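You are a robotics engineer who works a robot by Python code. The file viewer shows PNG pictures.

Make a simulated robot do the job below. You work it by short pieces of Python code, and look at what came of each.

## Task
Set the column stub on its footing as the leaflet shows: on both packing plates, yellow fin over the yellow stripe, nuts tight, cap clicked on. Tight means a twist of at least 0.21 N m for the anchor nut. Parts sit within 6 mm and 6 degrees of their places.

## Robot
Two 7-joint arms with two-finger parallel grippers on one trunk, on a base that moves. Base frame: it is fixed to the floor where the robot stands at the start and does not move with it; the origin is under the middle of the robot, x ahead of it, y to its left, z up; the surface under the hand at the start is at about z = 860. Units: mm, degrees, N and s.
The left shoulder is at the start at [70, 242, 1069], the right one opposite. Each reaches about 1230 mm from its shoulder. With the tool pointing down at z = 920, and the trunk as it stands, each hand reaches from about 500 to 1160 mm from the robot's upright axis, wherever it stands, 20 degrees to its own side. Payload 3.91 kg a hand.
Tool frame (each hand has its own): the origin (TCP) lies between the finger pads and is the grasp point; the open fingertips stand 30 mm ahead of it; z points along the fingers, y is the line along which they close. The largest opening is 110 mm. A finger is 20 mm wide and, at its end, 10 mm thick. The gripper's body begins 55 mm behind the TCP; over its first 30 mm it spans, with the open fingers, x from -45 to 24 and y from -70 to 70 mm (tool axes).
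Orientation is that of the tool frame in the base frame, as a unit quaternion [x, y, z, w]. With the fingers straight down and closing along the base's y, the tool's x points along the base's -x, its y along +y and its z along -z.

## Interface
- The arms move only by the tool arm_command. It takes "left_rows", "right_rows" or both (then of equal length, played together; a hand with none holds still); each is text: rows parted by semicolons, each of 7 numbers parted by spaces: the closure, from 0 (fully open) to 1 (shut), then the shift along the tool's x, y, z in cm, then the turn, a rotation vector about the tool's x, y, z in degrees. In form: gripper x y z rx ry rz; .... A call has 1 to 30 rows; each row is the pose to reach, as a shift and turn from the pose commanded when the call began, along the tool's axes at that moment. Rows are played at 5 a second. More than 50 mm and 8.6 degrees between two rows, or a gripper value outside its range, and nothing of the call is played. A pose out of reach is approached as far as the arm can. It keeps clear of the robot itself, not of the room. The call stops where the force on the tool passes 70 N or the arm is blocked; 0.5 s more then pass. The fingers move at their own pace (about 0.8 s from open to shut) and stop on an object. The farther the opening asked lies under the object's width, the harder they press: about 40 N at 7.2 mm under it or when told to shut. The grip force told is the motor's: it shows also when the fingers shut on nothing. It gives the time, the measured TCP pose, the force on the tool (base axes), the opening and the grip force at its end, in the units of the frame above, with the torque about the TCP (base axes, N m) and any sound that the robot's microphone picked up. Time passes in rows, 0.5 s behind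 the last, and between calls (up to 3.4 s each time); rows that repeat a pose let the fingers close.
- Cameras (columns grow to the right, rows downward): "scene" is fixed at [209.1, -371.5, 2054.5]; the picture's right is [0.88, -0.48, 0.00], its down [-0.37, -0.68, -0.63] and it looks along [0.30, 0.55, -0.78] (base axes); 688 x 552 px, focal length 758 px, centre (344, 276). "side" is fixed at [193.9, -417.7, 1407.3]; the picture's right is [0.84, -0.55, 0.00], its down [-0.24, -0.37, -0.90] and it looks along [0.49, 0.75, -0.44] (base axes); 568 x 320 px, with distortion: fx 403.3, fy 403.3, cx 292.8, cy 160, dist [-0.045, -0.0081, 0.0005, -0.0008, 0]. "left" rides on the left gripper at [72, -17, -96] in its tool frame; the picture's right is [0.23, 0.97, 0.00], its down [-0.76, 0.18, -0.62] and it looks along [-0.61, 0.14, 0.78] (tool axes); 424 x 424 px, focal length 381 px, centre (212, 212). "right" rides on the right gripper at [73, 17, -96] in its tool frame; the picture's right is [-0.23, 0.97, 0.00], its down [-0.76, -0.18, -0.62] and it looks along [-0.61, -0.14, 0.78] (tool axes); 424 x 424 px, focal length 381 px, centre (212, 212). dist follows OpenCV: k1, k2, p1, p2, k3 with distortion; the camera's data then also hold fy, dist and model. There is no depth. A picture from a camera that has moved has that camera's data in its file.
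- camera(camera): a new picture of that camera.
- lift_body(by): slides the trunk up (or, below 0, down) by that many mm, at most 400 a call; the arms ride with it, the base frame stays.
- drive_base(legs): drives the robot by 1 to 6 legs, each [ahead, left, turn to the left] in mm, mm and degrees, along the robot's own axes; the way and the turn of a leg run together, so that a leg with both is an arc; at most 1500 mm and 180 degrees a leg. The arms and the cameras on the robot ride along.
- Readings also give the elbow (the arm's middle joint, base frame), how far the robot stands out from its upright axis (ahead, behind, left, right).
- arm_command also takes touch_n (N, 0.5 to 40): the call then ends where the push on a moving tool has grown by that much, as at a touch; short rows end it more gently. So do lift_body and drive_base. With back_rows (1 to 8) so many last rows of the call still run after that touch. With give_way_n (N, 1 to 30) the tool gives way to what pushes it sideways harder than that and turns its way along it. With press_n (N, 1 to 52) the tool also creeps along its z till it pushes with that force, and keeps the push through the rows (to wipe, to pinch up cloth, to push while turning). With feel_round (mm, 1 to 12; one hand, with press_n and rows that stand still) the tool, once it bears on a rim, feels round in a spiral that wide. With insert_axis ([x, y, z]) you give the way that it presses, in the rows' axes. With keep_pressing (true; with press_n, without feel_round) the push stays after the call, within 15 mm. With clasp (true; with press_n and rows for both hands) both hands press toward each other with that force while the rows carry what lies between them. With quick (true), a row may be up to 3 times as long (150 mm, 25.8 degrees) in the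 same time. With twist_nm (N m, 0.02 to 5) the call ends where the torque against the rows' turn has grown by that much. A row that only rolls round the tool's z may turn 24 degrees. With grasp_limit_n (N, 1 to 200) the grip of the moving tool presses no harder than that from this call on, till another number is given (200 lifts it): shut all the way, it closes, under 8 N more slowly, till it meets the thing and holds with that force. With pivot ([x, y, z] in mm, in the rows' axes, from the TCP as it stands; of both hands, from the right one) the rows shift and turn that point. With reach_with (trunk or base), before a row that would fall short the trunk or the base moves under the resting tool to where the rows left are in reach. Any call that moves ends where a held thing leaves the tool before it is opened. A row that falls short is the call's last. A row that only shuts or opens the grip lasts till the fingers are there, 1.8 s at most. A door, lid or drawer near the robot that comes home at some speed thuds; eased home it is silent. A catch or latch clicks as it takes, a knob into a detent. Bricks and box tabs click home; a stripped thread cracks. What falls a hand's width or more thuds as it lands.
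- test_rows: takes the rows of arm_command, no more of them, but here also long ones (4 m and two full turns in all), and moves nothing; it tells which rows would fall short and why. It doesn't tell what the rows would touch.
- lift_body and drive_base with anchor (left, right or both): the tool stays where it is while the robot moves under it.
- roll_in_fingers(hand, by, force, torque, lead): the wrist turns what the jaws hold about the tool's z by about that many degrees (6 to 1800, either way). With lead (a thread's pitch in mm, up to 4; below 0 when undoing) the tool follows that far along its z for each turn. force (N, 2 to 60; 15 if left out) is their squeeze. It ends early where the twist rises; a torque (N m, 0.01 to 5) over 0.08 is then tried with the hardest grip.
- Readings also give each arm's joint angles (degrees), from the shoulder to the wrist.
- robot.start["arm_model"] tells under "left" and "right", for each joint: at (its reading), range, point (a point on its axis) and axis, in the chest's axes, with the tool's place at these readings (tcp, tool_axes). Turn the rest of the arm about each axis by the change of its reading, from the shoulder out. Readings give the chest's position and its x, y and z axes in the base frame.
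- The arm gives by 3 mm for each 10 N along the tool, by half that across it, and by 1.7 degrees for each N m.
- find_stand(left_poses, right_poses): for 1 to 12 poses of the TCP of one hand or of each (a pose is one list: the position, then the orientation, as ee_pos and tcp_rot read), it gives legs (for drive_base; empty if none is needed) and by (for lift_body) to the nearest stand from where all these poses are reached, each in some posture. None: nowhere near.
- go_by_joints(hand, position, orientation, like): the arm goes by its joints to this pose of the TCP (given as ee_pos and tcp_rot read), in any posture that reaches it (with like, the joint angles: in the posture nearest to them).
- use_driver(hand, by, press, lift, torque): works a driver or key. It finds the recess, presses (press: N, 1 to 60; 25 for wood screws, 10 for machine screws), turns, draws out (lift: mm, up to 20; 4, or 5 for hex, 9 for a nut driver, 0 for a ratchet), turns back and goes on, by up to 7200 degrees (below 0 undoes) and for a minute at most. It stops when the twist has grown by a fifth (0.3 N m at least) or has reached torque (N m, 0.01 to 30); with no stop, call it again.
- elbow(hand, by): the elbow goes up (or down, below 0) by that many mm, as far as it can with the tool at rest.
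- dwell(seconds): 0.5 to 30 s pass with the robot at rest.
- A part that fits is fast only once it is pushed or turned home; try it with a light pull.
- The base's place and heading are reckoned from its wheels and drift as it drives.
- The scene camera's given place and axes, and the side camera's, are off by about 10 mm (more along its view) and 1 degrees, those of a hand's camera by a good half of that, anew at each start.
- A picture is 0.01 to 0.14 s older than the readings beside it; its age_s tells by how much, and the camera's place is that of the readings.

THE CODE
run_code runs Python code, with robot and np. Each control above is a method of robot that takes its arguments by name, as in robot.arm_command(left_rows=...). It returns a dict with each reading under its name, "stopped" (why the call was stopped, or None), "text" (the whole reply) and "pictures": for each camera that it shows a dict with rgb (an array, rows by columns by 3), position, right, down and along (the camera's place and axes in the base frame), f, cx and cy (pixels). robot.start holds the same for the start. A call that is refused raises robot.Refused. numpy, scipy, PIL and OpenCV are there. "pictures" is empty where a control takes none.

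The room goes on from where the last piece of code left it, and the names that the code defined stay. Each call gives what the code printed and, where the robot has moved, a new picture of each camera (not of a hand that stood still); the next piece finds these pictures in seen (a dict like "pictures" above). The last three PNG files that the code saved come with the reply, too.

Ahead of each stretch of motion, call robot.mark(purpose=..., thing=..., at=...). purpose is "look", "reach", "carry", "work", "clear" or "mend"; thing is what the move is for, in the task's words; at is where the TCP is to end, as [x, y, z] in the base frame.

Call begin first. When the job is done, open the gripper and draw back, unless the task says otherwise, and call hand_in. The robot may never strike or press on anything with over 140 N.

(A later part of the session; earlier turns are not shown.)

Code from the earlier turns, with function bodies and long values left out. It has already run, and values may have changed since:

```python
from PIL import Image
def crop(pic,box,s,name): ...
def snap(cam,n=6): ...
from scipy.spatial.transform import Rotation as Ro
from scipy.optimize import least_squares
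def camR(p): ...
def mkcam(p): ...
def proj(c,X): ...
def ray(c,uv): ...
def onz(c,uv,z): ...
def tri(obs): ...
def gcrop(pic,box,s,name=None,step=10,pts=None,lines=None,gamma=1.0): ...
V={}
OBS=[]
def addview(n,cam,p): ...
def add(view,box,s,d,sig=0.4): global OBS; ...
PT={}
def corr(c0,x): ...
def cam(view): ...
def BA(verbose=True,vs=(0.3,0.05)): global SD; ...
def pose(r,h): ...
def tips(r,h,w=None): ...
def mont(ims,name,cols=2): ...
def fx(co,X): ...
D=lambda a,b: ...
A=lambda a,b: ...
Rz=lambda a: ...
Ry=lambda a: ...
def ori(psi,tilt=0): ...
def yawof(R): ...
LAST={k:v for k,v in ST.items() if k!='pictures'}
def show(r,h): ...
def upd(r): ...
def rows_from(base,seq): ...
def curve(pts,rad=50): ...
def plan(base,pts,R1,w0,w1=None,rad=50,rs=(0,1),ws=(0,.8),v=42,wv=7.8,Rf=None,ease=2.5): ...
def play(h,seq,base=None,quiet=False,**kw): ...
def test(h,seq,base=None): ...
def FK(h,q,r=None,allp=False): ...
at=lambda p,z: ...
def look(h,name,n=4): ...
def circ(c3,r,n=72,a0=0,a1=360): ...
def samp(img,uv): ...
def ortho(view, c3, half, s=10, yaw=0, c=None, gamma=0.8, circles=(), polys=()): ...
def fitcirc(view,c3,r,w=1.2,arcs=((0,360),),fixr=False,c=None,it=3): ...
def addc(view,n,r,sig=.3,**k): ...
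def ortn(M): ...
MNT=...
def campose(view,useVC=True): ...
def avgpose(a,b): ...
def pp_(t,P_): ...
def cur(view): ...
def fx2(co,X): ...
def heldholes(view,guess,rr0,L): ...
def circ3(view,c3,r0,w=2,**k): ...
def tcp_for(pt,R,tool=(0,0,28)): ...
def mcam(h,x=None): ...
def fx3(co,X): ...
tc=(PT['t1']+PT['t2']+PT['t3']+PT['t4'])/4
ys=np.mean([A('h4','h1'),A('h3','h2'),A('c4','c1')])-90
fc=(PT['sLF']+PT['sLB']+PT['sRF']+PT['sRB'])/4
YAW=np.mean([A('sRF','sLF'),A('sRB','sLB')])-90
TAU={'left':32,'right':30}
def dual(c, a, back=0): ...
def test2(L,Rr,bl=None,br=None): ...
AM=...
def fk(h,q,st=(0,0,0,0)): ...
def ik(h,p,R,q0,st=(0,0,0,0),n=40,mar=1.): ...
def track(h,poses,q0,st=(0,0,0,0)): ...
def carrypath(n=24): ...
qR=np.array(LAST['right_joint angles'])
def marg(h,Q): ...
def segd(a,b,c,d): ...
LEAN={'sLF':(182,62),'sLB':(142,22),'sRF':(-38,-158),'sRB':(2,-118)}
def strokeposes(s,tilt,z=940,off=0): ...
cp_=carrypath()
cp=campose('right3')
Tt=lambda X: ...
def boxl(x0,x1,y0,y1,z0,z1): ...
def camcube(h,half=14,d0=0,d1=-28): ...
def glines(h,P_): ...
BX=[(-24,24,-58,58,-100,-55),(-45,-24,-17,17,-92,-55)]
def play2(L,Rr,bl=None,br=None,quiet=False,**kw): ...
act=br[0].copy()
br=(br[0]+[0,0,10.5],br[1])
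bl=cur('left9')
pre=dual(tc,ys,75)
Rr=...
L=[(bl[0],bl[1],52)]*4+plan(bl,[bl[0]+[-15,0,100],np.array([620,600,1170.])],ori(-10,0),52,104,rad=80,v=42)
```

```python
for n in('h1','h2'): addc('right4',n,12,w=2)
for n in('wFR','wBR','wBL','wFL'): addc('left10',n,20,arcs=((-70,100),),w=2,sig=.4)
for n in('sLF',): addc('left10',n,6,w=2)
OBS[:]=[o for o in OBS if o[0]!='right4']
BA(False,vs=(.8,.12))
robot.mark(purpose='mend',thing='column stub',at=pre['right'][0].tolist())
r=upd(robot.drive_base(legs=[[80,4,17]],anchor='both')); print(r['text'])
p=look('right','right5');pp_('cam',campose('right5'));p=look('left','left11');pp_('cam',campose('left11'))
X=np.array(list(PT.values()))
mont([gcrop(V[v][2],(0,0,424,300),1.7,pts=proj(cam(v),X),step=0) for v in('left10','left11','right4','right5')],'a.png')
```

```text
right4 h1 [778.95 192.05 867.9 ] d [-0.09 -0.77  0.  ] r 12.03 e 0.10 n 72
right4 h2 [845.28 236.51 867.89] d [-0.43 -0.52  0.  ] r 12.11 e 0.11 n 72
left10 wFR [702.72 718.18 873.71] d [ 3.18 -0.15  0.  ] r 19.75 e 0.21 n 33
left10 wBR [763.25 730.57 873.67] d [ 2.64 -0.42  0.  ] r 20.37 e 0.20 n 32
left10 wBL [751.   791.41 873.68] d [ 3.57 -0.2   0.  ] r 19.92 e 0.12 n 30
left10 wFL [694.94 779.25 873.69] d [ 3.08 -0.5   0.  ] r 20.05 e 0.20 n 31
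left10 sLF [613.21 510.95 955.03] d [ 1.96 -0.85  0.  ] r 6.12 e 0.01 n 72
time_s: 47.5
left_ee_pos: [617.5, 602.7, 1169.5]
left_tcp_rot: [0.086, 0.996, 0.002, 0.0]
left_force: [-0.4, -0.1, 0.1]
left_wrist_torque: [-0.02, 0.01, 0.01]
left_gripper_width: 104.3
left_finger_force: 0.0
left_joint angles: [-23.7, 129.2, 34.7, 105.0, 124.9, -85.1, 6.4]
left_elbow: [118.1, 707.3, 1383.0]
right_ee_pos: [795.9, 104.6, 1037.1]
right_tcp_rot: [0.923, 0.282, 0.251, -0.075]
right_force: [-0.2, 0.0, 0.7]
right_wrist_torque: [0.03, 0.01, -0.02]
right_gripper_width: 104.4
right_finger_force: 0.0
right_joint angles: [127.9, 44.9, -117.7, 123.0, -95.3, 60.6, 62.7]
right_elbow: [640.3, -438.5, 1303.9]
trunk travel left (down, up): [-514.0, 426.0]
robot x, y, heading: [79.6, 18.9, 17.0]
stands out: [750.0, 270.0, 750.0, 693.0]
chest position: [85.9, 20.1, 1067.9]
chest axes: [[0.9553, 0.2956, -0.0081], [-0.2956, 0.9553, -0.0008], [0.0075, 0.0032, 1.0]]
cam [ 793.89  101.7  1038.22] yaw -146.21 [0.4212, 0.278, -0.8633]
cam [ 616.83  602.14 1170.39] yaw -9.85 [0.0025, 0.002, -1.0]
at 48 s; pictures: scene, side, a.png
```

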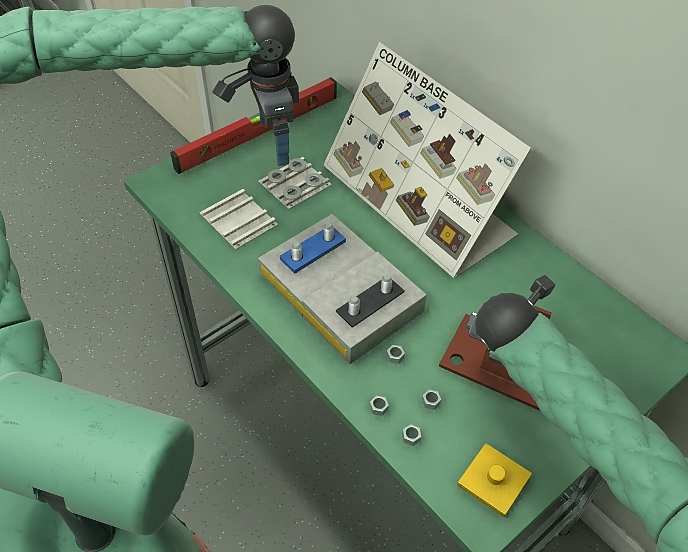

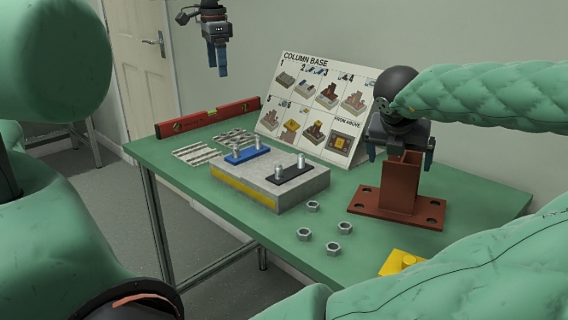

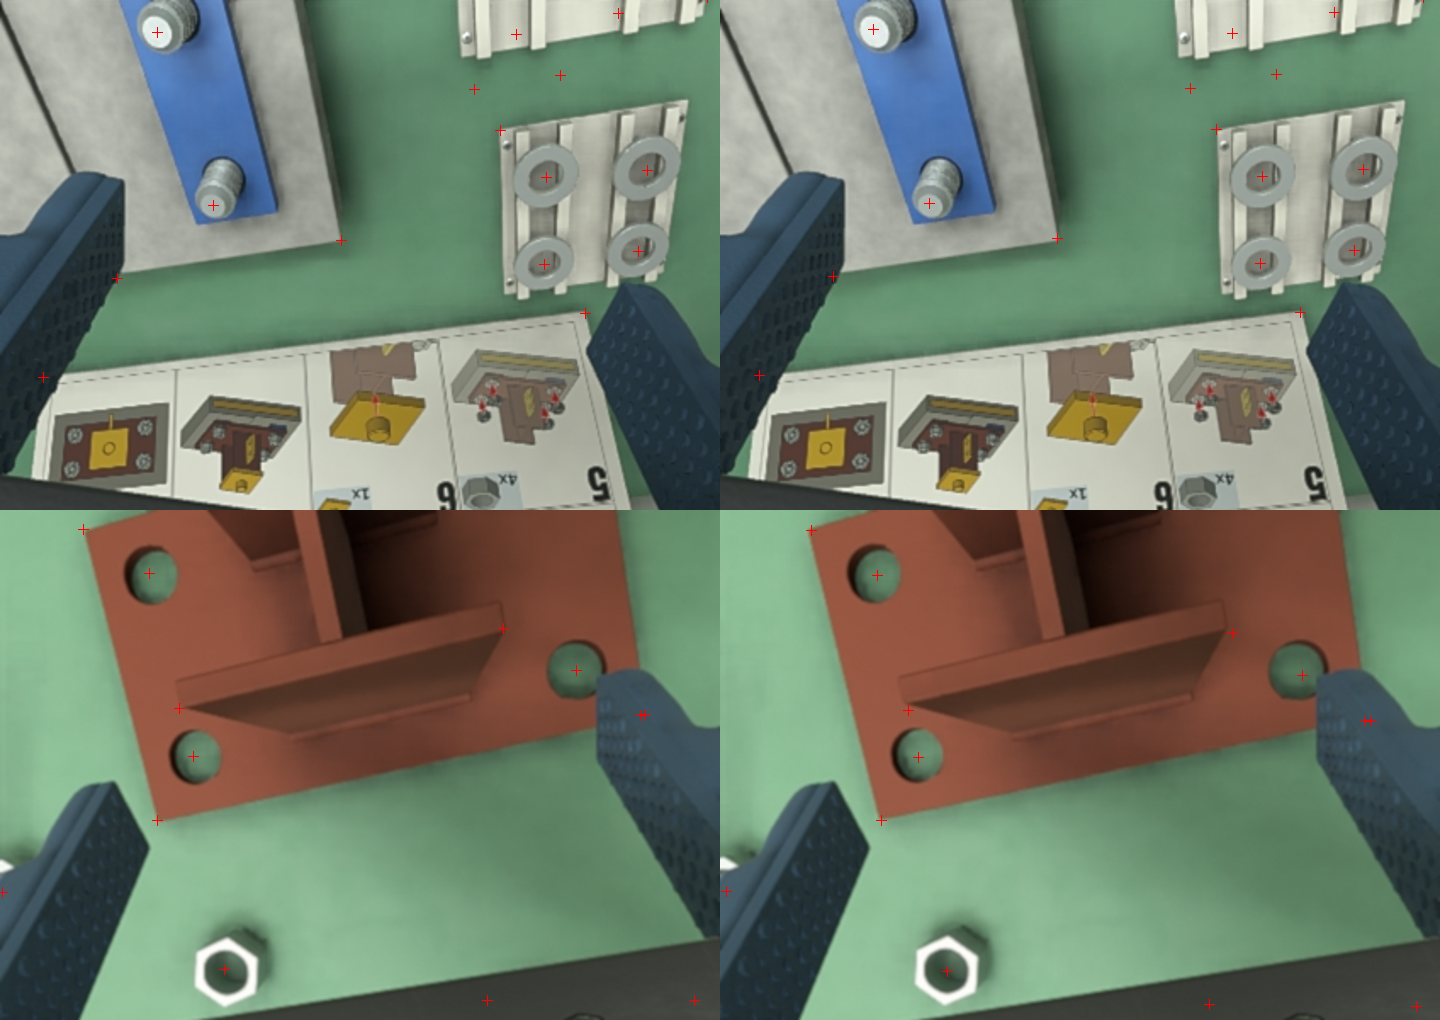

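```python
STD=(80.6,18.5,17,0)
qL=np.array(LAST['left_joint angles']);qR=np.array(LAST['right_joint angles'])
print(fk('left',qL,STD)[0],fk('right',qR,STD)[0])
lfTL=tri([(cam('scene0'),(379,41.5)),(cam('side0'),(283,50.2))]); lfTR=tri([(cam('scene0'),(531,147.5)),(cam('side0'),(385,70.2))]); print(lfTL,lfTR,PT['lfL'],PT['lfR'])
for tp,tR in [dual(tc,ys,90)['left'],(np.array([800,380,1200.]),ori(-90,-15)),(np.array([660,520,1200.]),ori(-40,-5)),(np.array([620,600,1170.]),ori(-10,0))]:
    qg,e=ik('left',tp,tR,[102,11,-97,64,131,-101,-108],STD); print(tp,qg,e)
    for f in np.linspace(0,1,9):
        F=fk('left',qL+(qg-qL)*f,STD); print('   ',F[0].round(),F[1][:,2].round(2),F[2][3].round())
```

```text
[ 618.43  605.58 1169.96] [ 795.46  106.17 1039.63]
[ 953.93  805.24 1121.3 ] [1033.22  390.07 1123.18] [806.94 774.6  861.51] [886.3  360.68 861.52]
[ 929.95  190.99 1050.64] [ 103.31    9.63  -96.73   59.92  131.28 -103.93 -109.37] 0.003090316030366822
    [ 618.  606. 1170.] [ 0.  0. -1.] [ 130.  717. 1380.]
    [ 524.  772. 1161.] [ 0.13 -0.18 -0.97] [   5.  764. 1290.]
    [ 467.  864. 1073.] [ 0.24 -0.41 -0.88] [ -50.  794. 1157.]
    [493. 872. 956.] [ 0.28 -0.63 -0.73] [ -19.  807. 1022.]
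    [597. 800. 872.] [ 0.19 -0.8  -0.57] [ 87. 799. 924.]
    [731. 666. 854.] [ 0.   -0.87 -0.49] [237. 767. 894.]
    [843. 498. 896.] [-0.23 -0.81 -0.54] [392. 704. 939.]
    [907. 330. 970.] [-0.39 -0.61 -0.69] [ 511.  608. 1046.]
    [ 930.  191. 1051.] [-0.42 -0.28 -0.87] [ 571.  483. 1183.]
[ 800.  380. 1200.] [ 122.86   36.5  -103.55   88.3   127.9   -89.09  -56.03] 0.0010565285459699502
    [ 618.  606. 1170.] [ 0.  0. -1.] [ 130.  717. 1380.]
    [ 526.  738. 1182.] [ 0.13 -0.12 -0.98] [   2.  749. 1320.]
    [ 466.  813. 1137.] [ 0.26 -0.28 -0.93] [ -66.  775. 1218.]
    [ 474.  827. 1069.] [ 0.33 -0.46 -0.83] [ -61.  797. 1109.]
    [ 545.  785. 1023.] [ 0.32 -0.61 -0.73] [   9.  812. 1030.]
    [ 643.  695. 1024.] [ 0.22 -0.69 -0.68] [ 122.  814. 1009.]
    [ 729.  579. 1067.] [ 0.1  -0.67 -0.73] [ 241.  795. 1056.]
    [ 780.  464. 1130.] [ 0.01 -0.53 -0.85] [ 332.  748. 1163.]
    [ 800.  380. 1200.] [-0.   -0.26 -0.97] [ 369.  671. 1303.]
[ 660.  520. 1200.] [ 137.83   53.   -116.21  104.27  120.03  -91.76  -10.54] 8.480758206622705e-05
    [ 618.  606. 1170.] [ 0.  0. -1.] [ 130.  717. 1380.]
    [ 518.  726. 1189.] [ 0.11 -0.06 -0.99] [  -2.  738. 1338.]
    [ 446.  793. 1154.] [ 0.21 -0.18 -0.96] [ -82.  759. 1252.]
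    [ 436.  807. 1096.] [ 0.28 -0.33 -0.9 ] [ -96.  781. 1154.]
    [ 482.  775. 1055.] [ 0.28 -0.46 -0.84] [ -50.  802. 1080.]
    [ 554.  707. 1051.] [ 0.22 -0.52 -0.83] [  35.  816. 1058.]
    [ 618.  626. 1083.] [ 0.14 -0.47 -0.87] [ 126.  816. 1097.]
    [ 655.  555. 1135.] [ 0.08 -0.31 -0.95] [ 189.  794. 1190.]
    [ 660.  520. 1200.] [ 0.07 -0.06 -1.  ] [ 201.  745. 1313.]
[ 620.  600. 1170.] [ 142.45   58.28 -124.46  105.12  116.91  -95.34   12.95] 3.67927951252657e-05
    [ 618.  606. 1170.] [ 0.  0. -1.] [ 130.  717. 1380.]
    [ 514.  729. 1189.] [ 0.09 -0.04 -0.99] [  -3.  735. 1344.]
    [ 435.  799. 1153.] [ 0.18 -0.16 -0.97] [ -87.  753. 1262.]
    [ 416.  817. 1091.] [ 0.23 -0.29 -0.93] [-108.  774. 1166.]
    [ 455.  791. 1042.] [ 0.23 -0.41 -0.88] [ -70.  796. 1092.]
    [ 523.  734. 1030.] [ 0.18 -0.47 -0.87] [   6.  813. 1065.]
    [ 584.  667. 1055.] [ 0.09 -0.41 -0.91] [  88.  818. 1098.]
    [ 619.  616. 1103.] [ 0.03 -0.25 -0.97] [ 144.  802. 1183.]
    [ 620.  600. 1170.] [ 0.  0. -1.] [ 151.  763. 1297.]
at 48 s; pictures: none, as the robot has not moved
```

```python
tp,tR=np.array([800,370,1200.]),ori(-95,-15)
qg,e=ik('left',tp,tR,[102,11,-97,64,131,-101,-108],STD); print(qg)
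cp_=carrypath()
ap=plan((tp,tR),[dual(tc,ys,150)['left'][0],cp_[0]['left'][0]],cp_[0]['left'][1],0)
Q,E=track('left',ap+[d['left'] for d in cp_],qg,STD); print(marg('left',Q),E.max(),Q[len(ap)+3],Q[-2])
robot.mark(purpose='reach',thing='column stub',at=dual(tc,ys)['left'][0].tolist())
try:
    r=upd(robot.go_by_joints(hand='left',position=tp.tolist(),orientation=Ro.from_matrix(tR).as_quat().tolist(),like=qg.tolist())); show(r,'left')
except robot.Refused as ex: print('refused',ex)
```

```text
[ 122.22   35.67 -102.64   87.97  128.24  -90.23  -60.07]
10@j4 0.07053739562554476 [ 106.3    11.29  -95.02   66.32  134.05 -103.31 -103.74] [ 141.65   53.24 -131.87  132.42   83.48  -61.26   71.26]
refused it found no way there; nothing moved
at 48 s; pictures: scene, side
```

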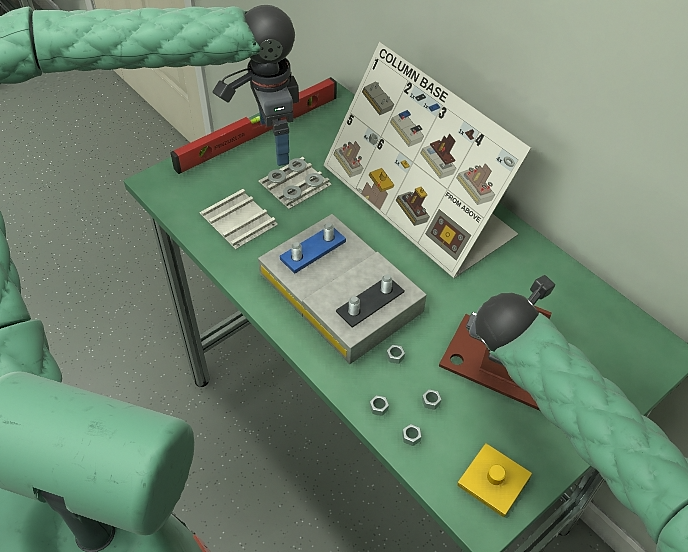

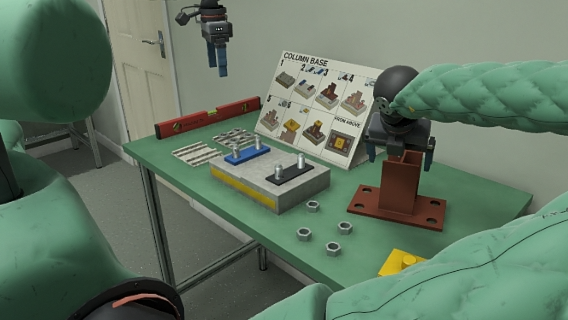

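```python
from scipy.optimize import minimize
def jpath(a,b,n=9): return [fk('left',a+(b-a)*f,STD) for f in np.linspace(0,1,n)]
def dev(Fs):
    P_=np.array([f[0] for f in Fs]); a,b=P_[0],P_[-1]; t=np.clip((P_-a)@(b-a)/((b-a)@(b-a)+1e-9),0,1)
    return np.linalg.norm(P_-a-t[:,None]*(b-a),axis=1).max(),min(a[2],b[2])-P_[:,2].min(),np.linalg.norm(np.diff(P_,axis=0),axis=1).sum(),P_[:,2].min(),sum(np.degrees(Ro.from_matrix(Fs[i][1].T@Fs[i+1][1]).magnitude()) for i in range(len(Fs)-1))
def cost(qm):
    c=0
    for a,b in((qL,qm),(qm,qg)):
        d,s,l,z,an=dev(jpath(a,b)); c+=l+2*an+max(0,d-140)**2+max(0,s-20)**2+max(0,1100-z)**2*.1
    return c
s=minimize(cost,(qL+qg)/2,method='L-BFGS-B',bounds=[(a+8,b-8) for a,b in AM['left']['rg']]); qm=s.x; print(qm,s.fun)
for a,b in((qL,qm),(qm,qg)):
    Fs=jpath(a,b); print(np.round(dev(Fs)))
    for F in Fs: print('   ',F[0].round(),F[1][:,2].round(2),round(yawof(F[1])),F[2][3].round())
```

```text
[ 29.52  81.99  -0.5  129.54 112.65 -67.9  -15.43] 912.0908741896446
[ 100.    3.  254. 1123.   61.]
    [ 618.  606. 1170.] [ 0.  0. -1.] -10 [ 130.  717. 1380.]
    [ 581.  635. 1173.] [ 0.09 -0.04 -0.99] -11 [  72.  736. 1353.]
    [ 549.  653. 1168.] [ 0.18 -0.08 -0.98] -13 [  22.  754. 1317.]
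    [ 525.  661. 1158.] [ 0.27 -0.13 -0.95] -15 [ -16.  768. 1272.]
    [ 509.  658. 1146.] [ 0.36 -0.19 -0.91] -19 [ -42.  781. 1222.]
    [ 502.  644. 1135.] [ 0.43 -0.26 -0.86] -24 [ -54.  791. 1168.]
    [ 501.  620. 1126.] [ 0.5  -0.33 -0.8 ] -30 [ -52.  799. 1114.]
    [ 506.  586. 1123.] [ 0.56 -0.4  -0.73] -36 [ -36.  805. 1062.]
    [ 513.  544. 1126.] [ 0.59 -0.48 -0.65] -42 [  -8.  809. 1016.]
[  60.   21.  391. 1105.   73.]
    [ 513.  544. 1126.] [ 0.59 -0.48 -0.65] -42 [  -8.  809. 1016.]
    [ 550.  549. 1114.] [ 0.54 -0.57 -0.62] -48 [ 42. 811. 984.]
    [ 594.  535. 1106.] [ 0.45 -0.65 -0.61] -55 [104. 810. 971.]
    [ 641.  505. 1105.] [ 0.35 -0.69 -0.63] -64 [172. 804. 979.]
    [ 686.  466. 1111.] [ 0.23 -0.7  -0.67] -72 [ 240.  792. 1011.]
    [ 725.  425. 1122.] [ 0.13 -0.66 -0.74] -81 [ 299.  774. 1063.]
    [ 757.  391. 1138.] [ 0.05 -0.56 -0.82] -88 [ 345.  747. 1133.]
    [ 782.  371. 1162.] [-0.   -0.43 -0.9 ] -93 [ 372.  711. 1214.]
    [ 800.  370. 1200.] [-0.02 -0.26 -0.97] -95 [ 377.  667. 1302.]
at 48 s; pictures: none, as the robot has not moved
```

```python
Fm=fk('left',qm,STD)
try:
    r=upd(robot.go_by_joints(hand='left',position=Fm[0].tolist(),orientation=Ro.from_matrix(Fm[1]).as_quat().tolist(),like=qm.tolist())); show(r,'left')
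    if r['stopped'] is None:
        r=upd(robot.go_by_joints(hand='left',position=tp.tolist(),orientation=Ro.from_matrix(tR).as_quat().tolist(),like=qg.tolist())); show(r,'left')
except robot.Refused as ex: print('refused',ex)
```

```text
t 50.7 stop None | p [ 512.7  541.9 1126.5] yaw -42.21 z [0.59, -0.48, -0.649] w 104.3 gf 0.0 F [-0.6, 0.7, 0.3] T [0.03, -0.01, -0.06] q [16.2, 97.0, 4.3, 128.9, 123.5, -53.8, -24.7]
t 59.6 stop None | p [ 799.9  370.  1199.5] yaw -94.84 z [-0.024, -0.259, -0.966] w 104.3 gf 0.1 F [0.5, -0.4, 0.0] T [0.02, -0.01, 0.0] q [118.2, 36.6, -96.4, 88.0, 125.0, -93.1, -58.3]
at 60 s; pictures: scene, left, side
```

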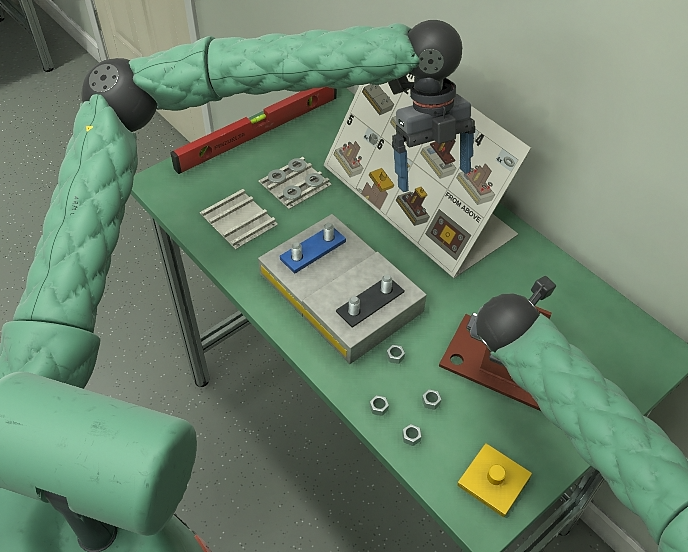

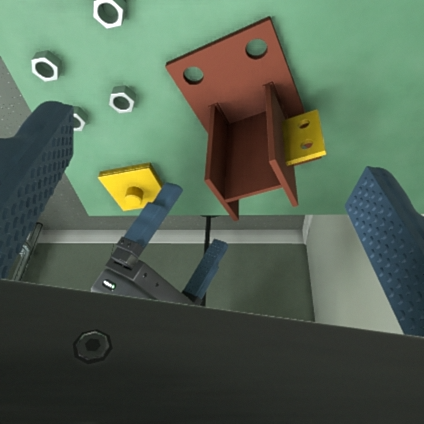

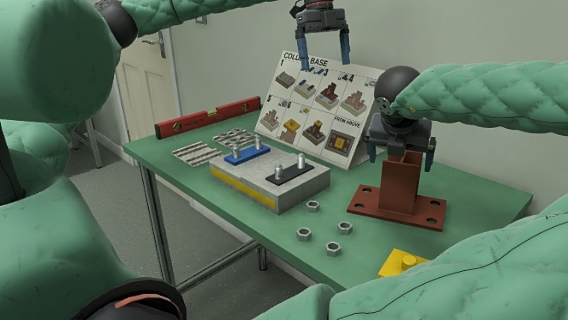

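```python
p=look('left','left12');pp_('cam',campose('left12'))
X=np.array([PT[n] for n in PT if n[0] in 'chtnq'])
gcrop(p,(20,0,340,230),4,'a.png',step=20,pts=proj(cam('left12'),X),gamma=.8)
pl=cur('left12');pr=pose(LAST,'right')
L=[(*dual(tc,ys,170)['left'],104)];Rr=[(*pr,104)]
for d in [dual(tc,ys,70),dual(tc,ys),dual(tc+[0,0,125],ys)]+[dual(at(tc+(fc-tc)*f,1123),ys+(YAW+180-ys)*f) for f in np.linspace(0,1,21)[1:]]+[dual(at(fc,1057),YAW+180),dual(at(fc,1057),YAW+180,70)]:
    L.append((*d['left'],80));Rr.append((*d['right'],80))
test2(L,Rr,pl,pr)
```

```text
cam [ 799.57  370.57 1199.86] yaw -94.91 [-0.0228, -0.2601, -0.9653]
every row is in reach
at 60 s; pictures: scene, side, a.png
```

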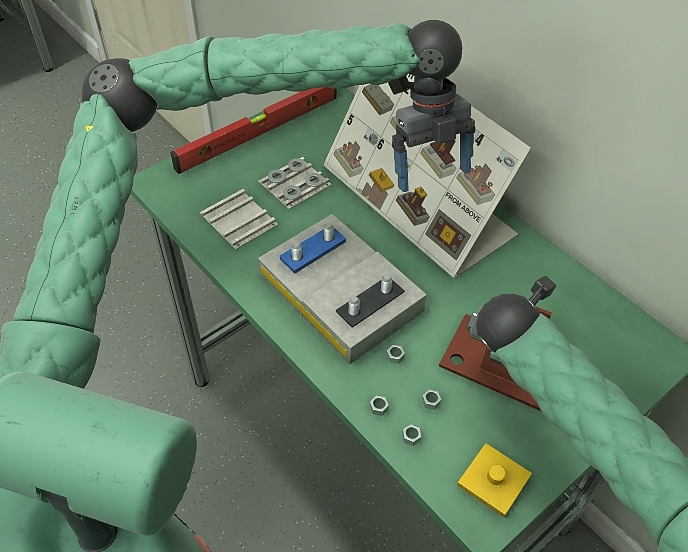

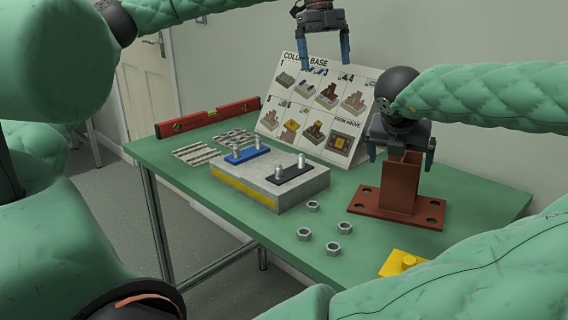

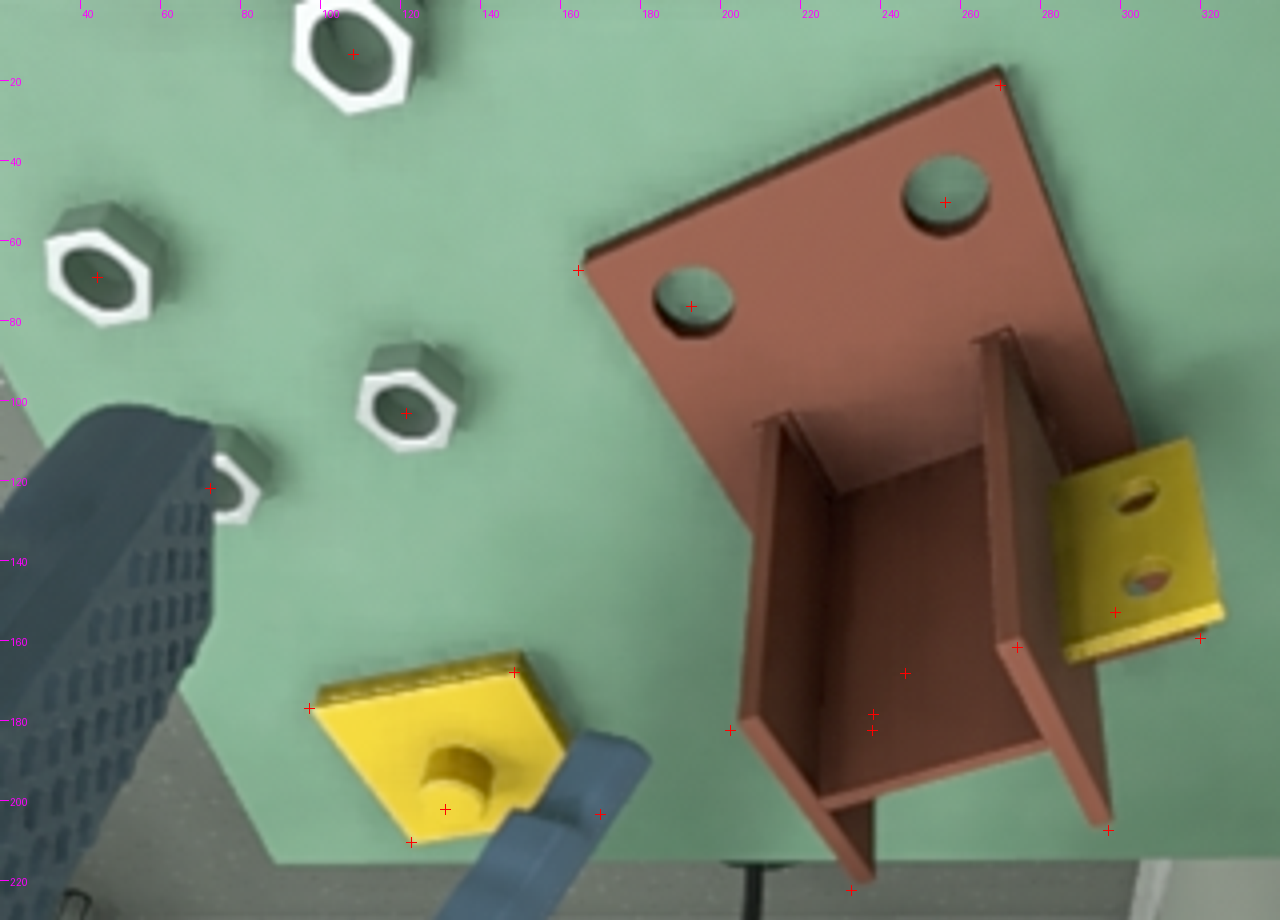

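```python
def onplane(c,uv,P0,n):
    d=ray(c,uv); return c['C']+d*((P0-c['C'])@n)/(d@n)
Rs=Rz(ys)
for uv in [(1187,439),(1222,603),(1063,648),(1050,480),(1018,640)]:
    print(Rs.T@(onplane(cam('left12'),(20+uv[0]/4,uv[1]/4),tc+Rs[:,1]*(3 if uv[0]!=1018 else 40),Rs[:,1])-tc))
pre=dual(tc,ys,60)
base=cur('left12')
seq=plan(base,[dual(tc,ys,150)['left'][0]-[15,0,0],pre['left'][0]],pre['left'][1],104,rad=80,rs=(0,.8),v=40)
r=play('left',seq,base)
p=look('left','left13');pp_('cam',campose('left13'));print(pre['left'][0]);p=look('right','right6')
mont([gcrop(V[v][2],(0,0,424,200),3,pts=proj(cam(v),X),step=0,gamma=.7) for v in('left13','right6')],'a.png',1)
```

```text
[  84.05    3.   -101.49]
[ 85.44   3.   -32.19]
[ 42.01   3.   -32.37]
[  42.68    3.   -103.34]
[40.06 40.   -2.18]
t 62.8 stop None | p [ 916.9  182.8 1024.3] yaw -146.28 z [-0.415, -0.271, -0.869] w 104.3 gf 0.0 F [-0.9, 0.1, -0.5] T [0.01, -0.03, 0.0] q [100.1, 11.6, -92.6, 64.4, 127.1, -103.2, -106.3]
    {"left joints allow a turn about the tool's z of": [70.0, -300.0]}
cam [ 917.35  183.18 1023.26] yaw -146.24 [-0.4144, -0.2718, -0.8686]
[ 917.46  182.67 1024.66]
at 63 s; pictures: scene, left, side, a.png
```

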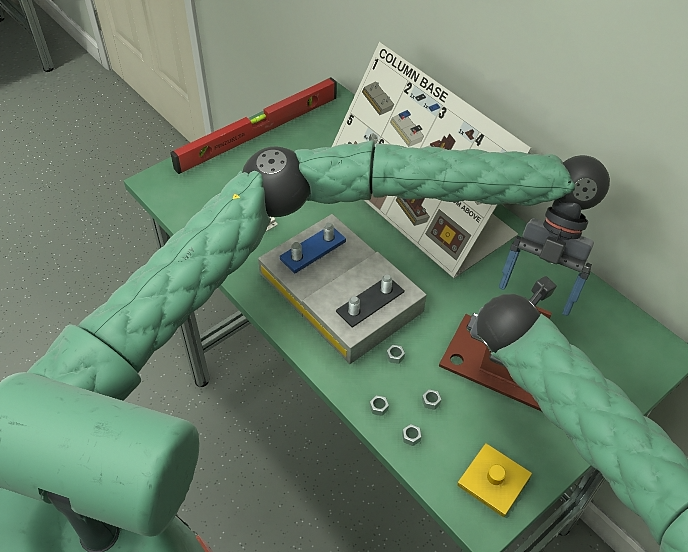

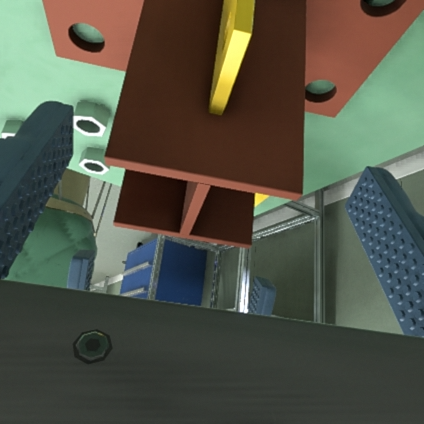

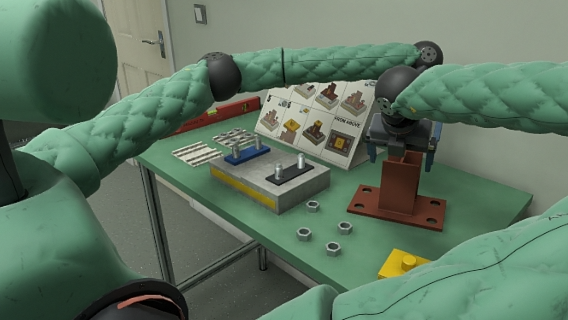

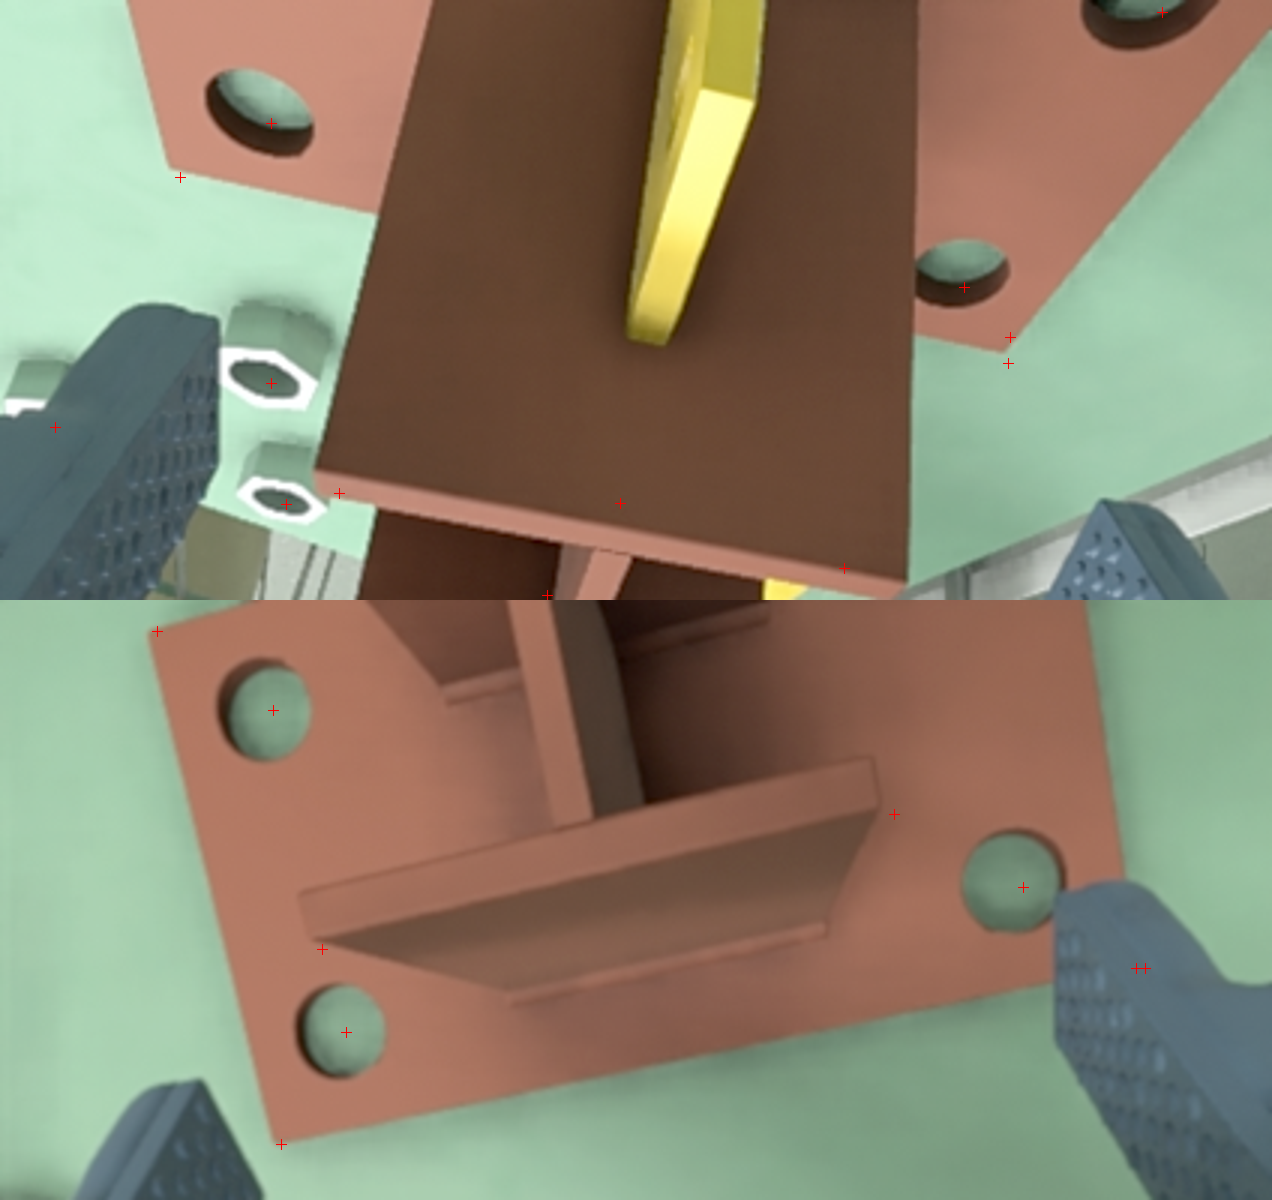

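```python
HB=-130.3
SM=dict(h1=(-40,85,HB),h2=(40,85,HB),h3=(40,-85,HB),h4=(-40,-85,HB),c1=(-65,110,HB),c2=(65,110,HB),c3=(65,-110,HB),c4=(-65,-110,HB),t1=(-39.8,39.8,0),t2=(39.8,39.8,0),t3=(39.8,-39.8,0),t4=(-39.8,-39.8,0))
SM={k:np.array(v,float) for k,v in SM.items()}
def fitrigid(obs,M,c0,a0,tilt=.15,zs=5):
    # obs: list of (camera,name,uv)
    def Rm(x): return Ro.from_rotvec(np.radians([x[4],x[5],0])).as_matrix()@Rz(x[3])
    f=lambda x:np.concatenate([(proj(c,x[:3]+Rm(x)@M[n])-np.array(uv))/.5 for c,n,uv in obs]+[x[4:]/tilt,[(x[2]-c0[2])/zs]])
    s=least_squares(f,[*c0,a0,0,0],loss='soft_l1'); return s.x,np.sqrt(np.mean(s.fun**2))*.5,Rm(s.x)
ob=lambda v,s,d,o=(0,0):[(cam(v),k,np.array(o)+np.array(u)/s) for k,u in d.items()]
xl,e,_=fitrigid(ob('left13',3,dict(h1=(260,113),c1=(170,167),h4=(962,273),c4=(1005,353),t2=(315,468),t3=(908,583),t1=(342,672),t4=(754,741))),SM,tc,ys);print(xl,e)
xr,e,_=fitrigid(ob('right6',3,dict(h2=(264,110),h1=(340,430),h4=(1014,281),c2=(148,33),c1=(274,543),t1=(310,339),t4=(882,205))),SM,tc,ys);print(xr,e,tc,ys)
bl=campose('left13');br=campose('right6')
gl=dual(xl[:3],xl[3])['left'];gr=dual(xr[:3],xr[3])['right']
print(gl[0],gr[0])
if max(np.linalg.norm(xl[:3]-tc),np.linalg.norm(xr[:3]-tc))<6:
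    L=plan(bl,[gl[0]],gl[1],104,98,v=17);Rr=plan(br,[gr[0]],gr[1],104,98,v=21)
    n=max(len(L),len(Rr))+1; L+=[L[-1]]*(n-len(L)); Rr+=[Rr[-1]]*(n-len(Rr))
    L.append((*gl,0));Rr.append((*gr,0))
    r=play2(L,Rr,bl,br); print(r['left_mean force'],r['right_mean force'])
    look('left','left14');look('right','right7');pp_('l',campose('left14'));pp_('r',campose('right7'))
```

```text
[858.65 147.16 996.27  34.18   0.05  -0.19] 0.7349957667130201
[859.78 146.54 997.18  34.02   0.06   0.07] 0.31068048624839606 [859.19 143.88 998.64] 33.65743188617087
[891.74 169.63 970.33] [826.62 124.16 971.24]
t 65.6 stop None | p [892.7 168.8 972.2] yaw -146.28 z [-0.414, -0.279, -0.867] w 80.1 gf 40.1 F [1.9, -0.7, 2.7] T [0.03, 0.39, -0.3] q [97.4, 13.8, -93.3, 71.2, 125.9, -98.3, -104.0]
    {'left_mean force': [0.66, -0.81, 1.5], 'right_mean force': [1.11, -0.59, 1.0], "left joints allow a turn about the tool's z of": [70.0, -300.0], "right joints allow a turn about the tool's z of": [110.0, -240.0]}
t 65.6 stop None | p [828.3 126.4 971.3] yaw -146.25 z [0.414, 0.279, -0.866] w 80.3 gf 40.5 F [2.1, -3.8, 1.8] T [-0.1, 0.52, 0.58] q [121.9, 41.6, -119.5, 119.5, -101.4, 57.0, 65.0]
    {'left_mean force': [0.66, -0.81, 1.5], 'right_mean force': [1.11, -0.59, 1.0], "left joints allow a turn about the tool's z of": [70.0, -300.0], "right joints allow a turn about the tool's z of": [110.0, -240.0]}
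[0.66, -0.81, 1.5] [1.11, -0.59, 1.0]
l [891.24 170.62 972.26] yaw -146.29 [-0.4154, -0.2775, -0.8663]
r [827.05 124.6  970.86] yaw -146.26 [0.4161, 0.2782, -0.8657]
at 66 s; pictures: scene, right, left, side
```

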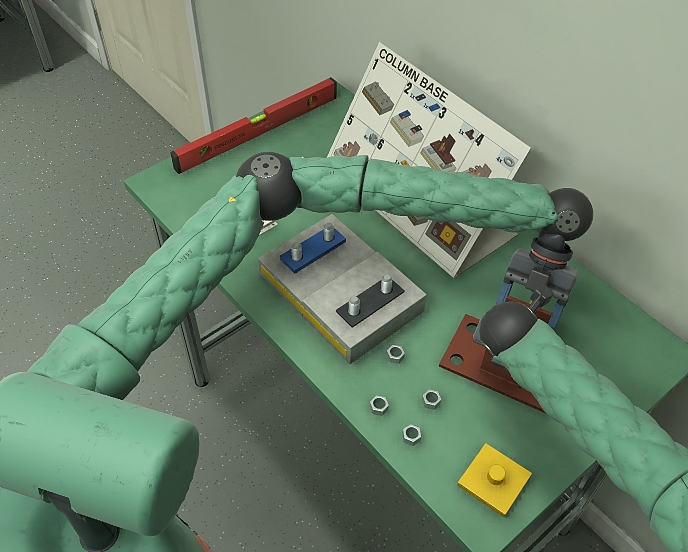

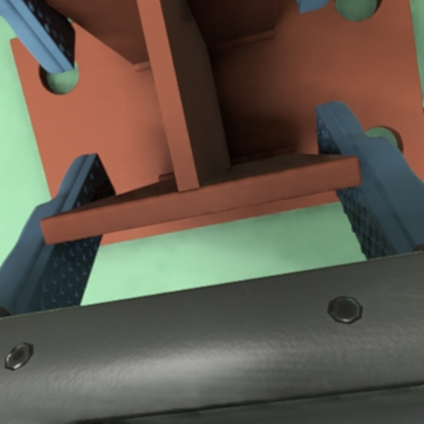

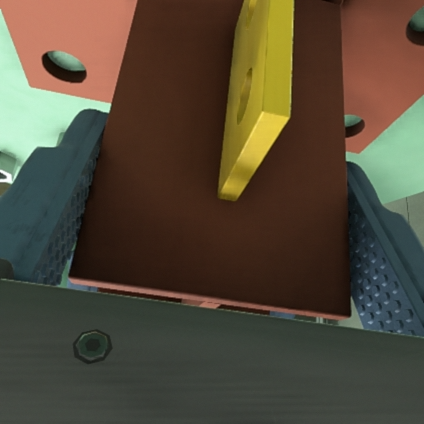

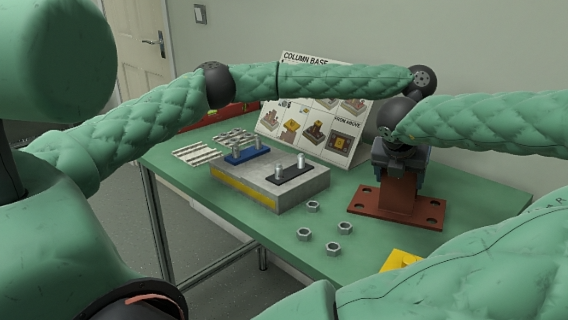

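```python
c0=np.array([859.4,146.8,997.]);a0=33.8
robot.mark(purpose='carry',thing='column stub',at=dual(at(fc,1057),YAW+180)['right'][0].tolist())
def dualmove(c_from,a_from,pts,a_to,v=30,wv=7,rad=50,rs=(0,1),adj=None,ease=2.5,dry=False,**kw):
    seq=plan((np.asarray(c_from,float),Rz(a_from)),pts,Rz(a_to),0,v=v,wv=wv,rad=rad,rs=rs,ease=ease)
    b=dual(c_from,a_from); S={'left':[],'right':[]}
    for i,(c,R,_) in enumerate(seq):
        d=dual(c,np.degrees(np.arctan2(R[1,0],R[0,0]))); f=min(1,(i+1)/min(3,len(seq)))
        for h in S:
            dp,dr=adj[h] if adj else (np.zeros(3),np.zeros(3))
            S[h].append((d[h][0]+f*dp,Ro.from_rotvec(np.radians(f*dr)).as_matrix()@d[h][1],0))
    if dry: return test2(S['left'],S['right'],b['left'],b['right'])
    return play2(S['left'],S['right'],b['left'],b['right'],**kw)
c1=c0+[0,0,30]
r=dualmove(c0,a0,[c1],a0,v=9)
look('left','left15');look('right','right8');pp_('l',campose('left15'));pp_('r',campose('right8'))
def blend(a,b):
    A_=V[a][2]['rgb'].mean(2);B_=V[b][2]['rgb'].mean(2); return Image.fromarray((255*(np.stack([A_,B_,B_],-1)/255)**.6).astype(np.uint8)).crop((0,0,424,330)).resize((742,577),Image.BICUBIC)
mont([blend('left14','left15'),blend('right7','right8')],'a.png')
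```

```text
t 67.3 stop None | p [893.1 167.4 998. ] yaw -145.97 z [-0.423, -0.287, -0.86] w 80.0 gf 39.7 F [1.5, -2.0, -13.4] T [-0.13, -0.05, -0.05] q [99.1, 13.9, -92.9, 71.3, 127.8, -99.2, -103.0]
    {"left joints allow a turn about the tool's z of": [70.0, -290.0], "right joints allow a turn about the tool's z of": [110.0, -230.0]}
t 67.3 stop None | p [828.4 124.6 997.1] yaw -145.80 z [0.407, 0.273, -0.871] w 80.2 gf 39.8 F [-1.8, 1.6, -24.5] T [-0.12, 0.31, 0.34] q [124.3, 41.8, -118.7, 119.2, -97.4, 58.4, 62.4]
    {"left joints allow a turn about the tool's z of": [70.0, -290.0], "right joints allow a turn about the tool's z of": [110.0, -230.0]}
l [890.93 169.14 998.29] yaw -145.94 [-0.4204, -0.289, -0.8601]
r [827.84 124.63 996.61] yaw -145.73 [0.4058, 0.2735, -0.8721]
at 67 s; pictures: scene, right, left, side, a.png
```

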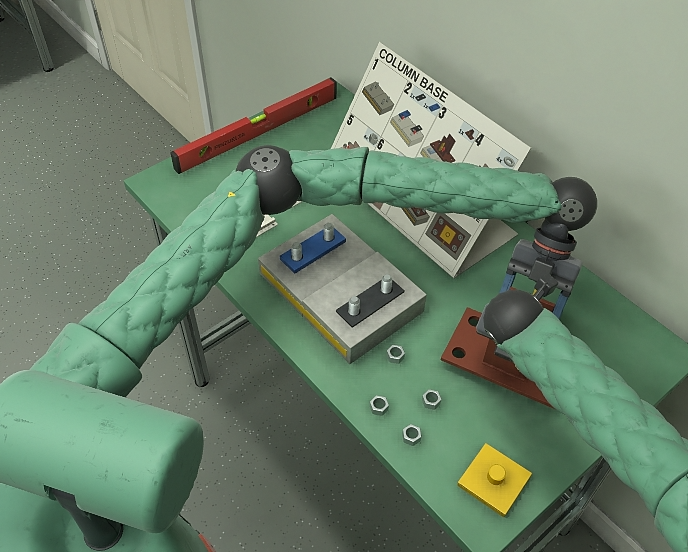

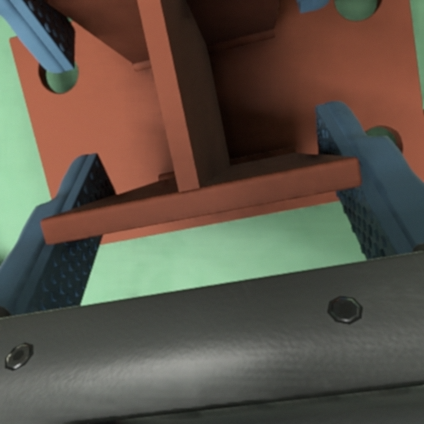

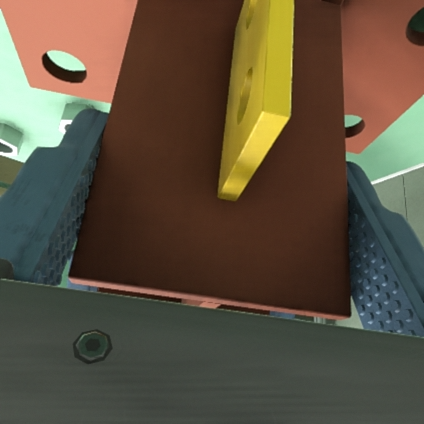

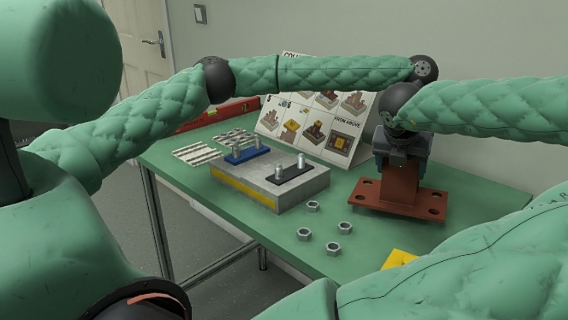

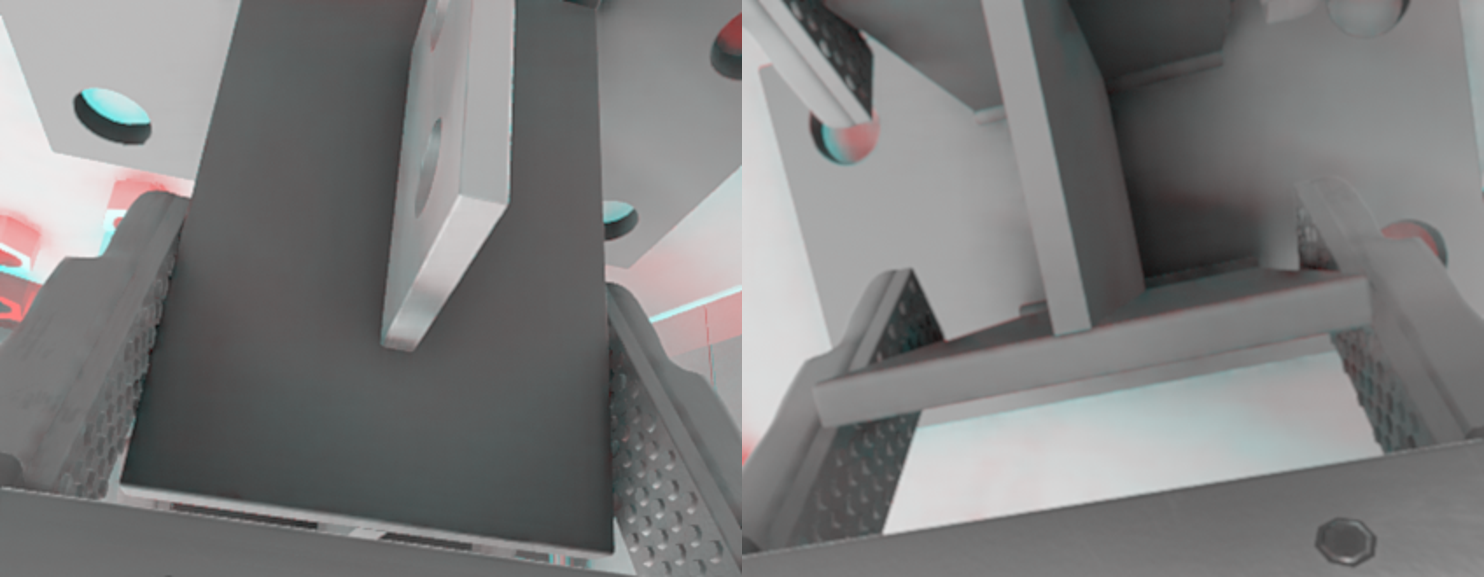

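```python
def balance(g=.8):
    Fl=np.array(LAST['left_force']);Fr=np.array(LAST['right_force']); Tl=np.array(LAST['left_wrist_torque']);Tr=np.array(LAST['right_wrist_torque'])
    dp=g*(Fl-Fr)/2/np.array([6.,6.,3.6]); dr=g*.5*(Tl-Tr)/2*1.7
    print('adj',dp,dr); return {'left':(dp,dr),'right':(-dp,-dr)}
fcn=fc+[0,2,-1]; aE=YAW+180
c2=at(c1+(fcn-c1)*.3,1127); a2=a0+(aE-a0)*.35
dualmove(c1,a0,[at(c1,1127),c2],a2,rad=70,dry=True)
r=dualmove(c1,a0,[at(c1,1127),c2],a2,v=22,wv=6,rad=70,rs=(.15,1),adj=balance(),ease=3)
look('left','left16');look('right','right9');pp_('l',campose('left16'));pp_('r',campose('right9'));print(dual(c2,a2)['left'][0],dual(c2,a2)['right'][0],a2-180)
mont([blend('left14','left16'),blend('right7','right9')],'a.png')
```

```text
every row is in reach
adj [ 0.22 -0.24  1.23] [-0.   -0.12 -0.13]
t 70.4 stop None | p [ 801.   275.2 1099.8] yaw -90.70 z [-0.003, -0.503, -0.864] w 80.0 gf 40.1 F [3.5, -4.8, -20.2] T [0.48, -0.07, 0.09] q [110.4, 36.7, -95.6, 96.6, 129.0, -74.4, -50.4]
    {"left joints allow a turn about the tool's z of": [130.0, -250.0], "right joints allow a turn about the tool's z of": [210.0, -170.0]}
t 70.4 stop None | p [ 801.   197.3 1099.2] yaw -90.35 z [0.004, 0.49, -0.872] w 80.2 gf 40.2 F [-2.5, 4.6, -17.5] T [-0.44, 0.03, 0.11] q [117.6, 40.6, -101.9, 108.1, -65.2, 60.4, -8.3]
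    {"left joints allow a turn about the tool's z of": [130.0, -250.0], "right joints allow a turn about the tool's z of": [210.0, -170.0]}
l [ 800.78  275.84 1100.07] yaw -90.71 [-0.0052, -0.4995, -0.8663]
r [ 800.82  196.92 1099.12] yaw -90.37 [0.0055, 0.4888, -0.8724]
[ 802.55  274.4  1101.06] [ 801.33  194.41 1101.06] -90.87855816887847
at 70 s; pictures: scene, right, left, side, a.png
```

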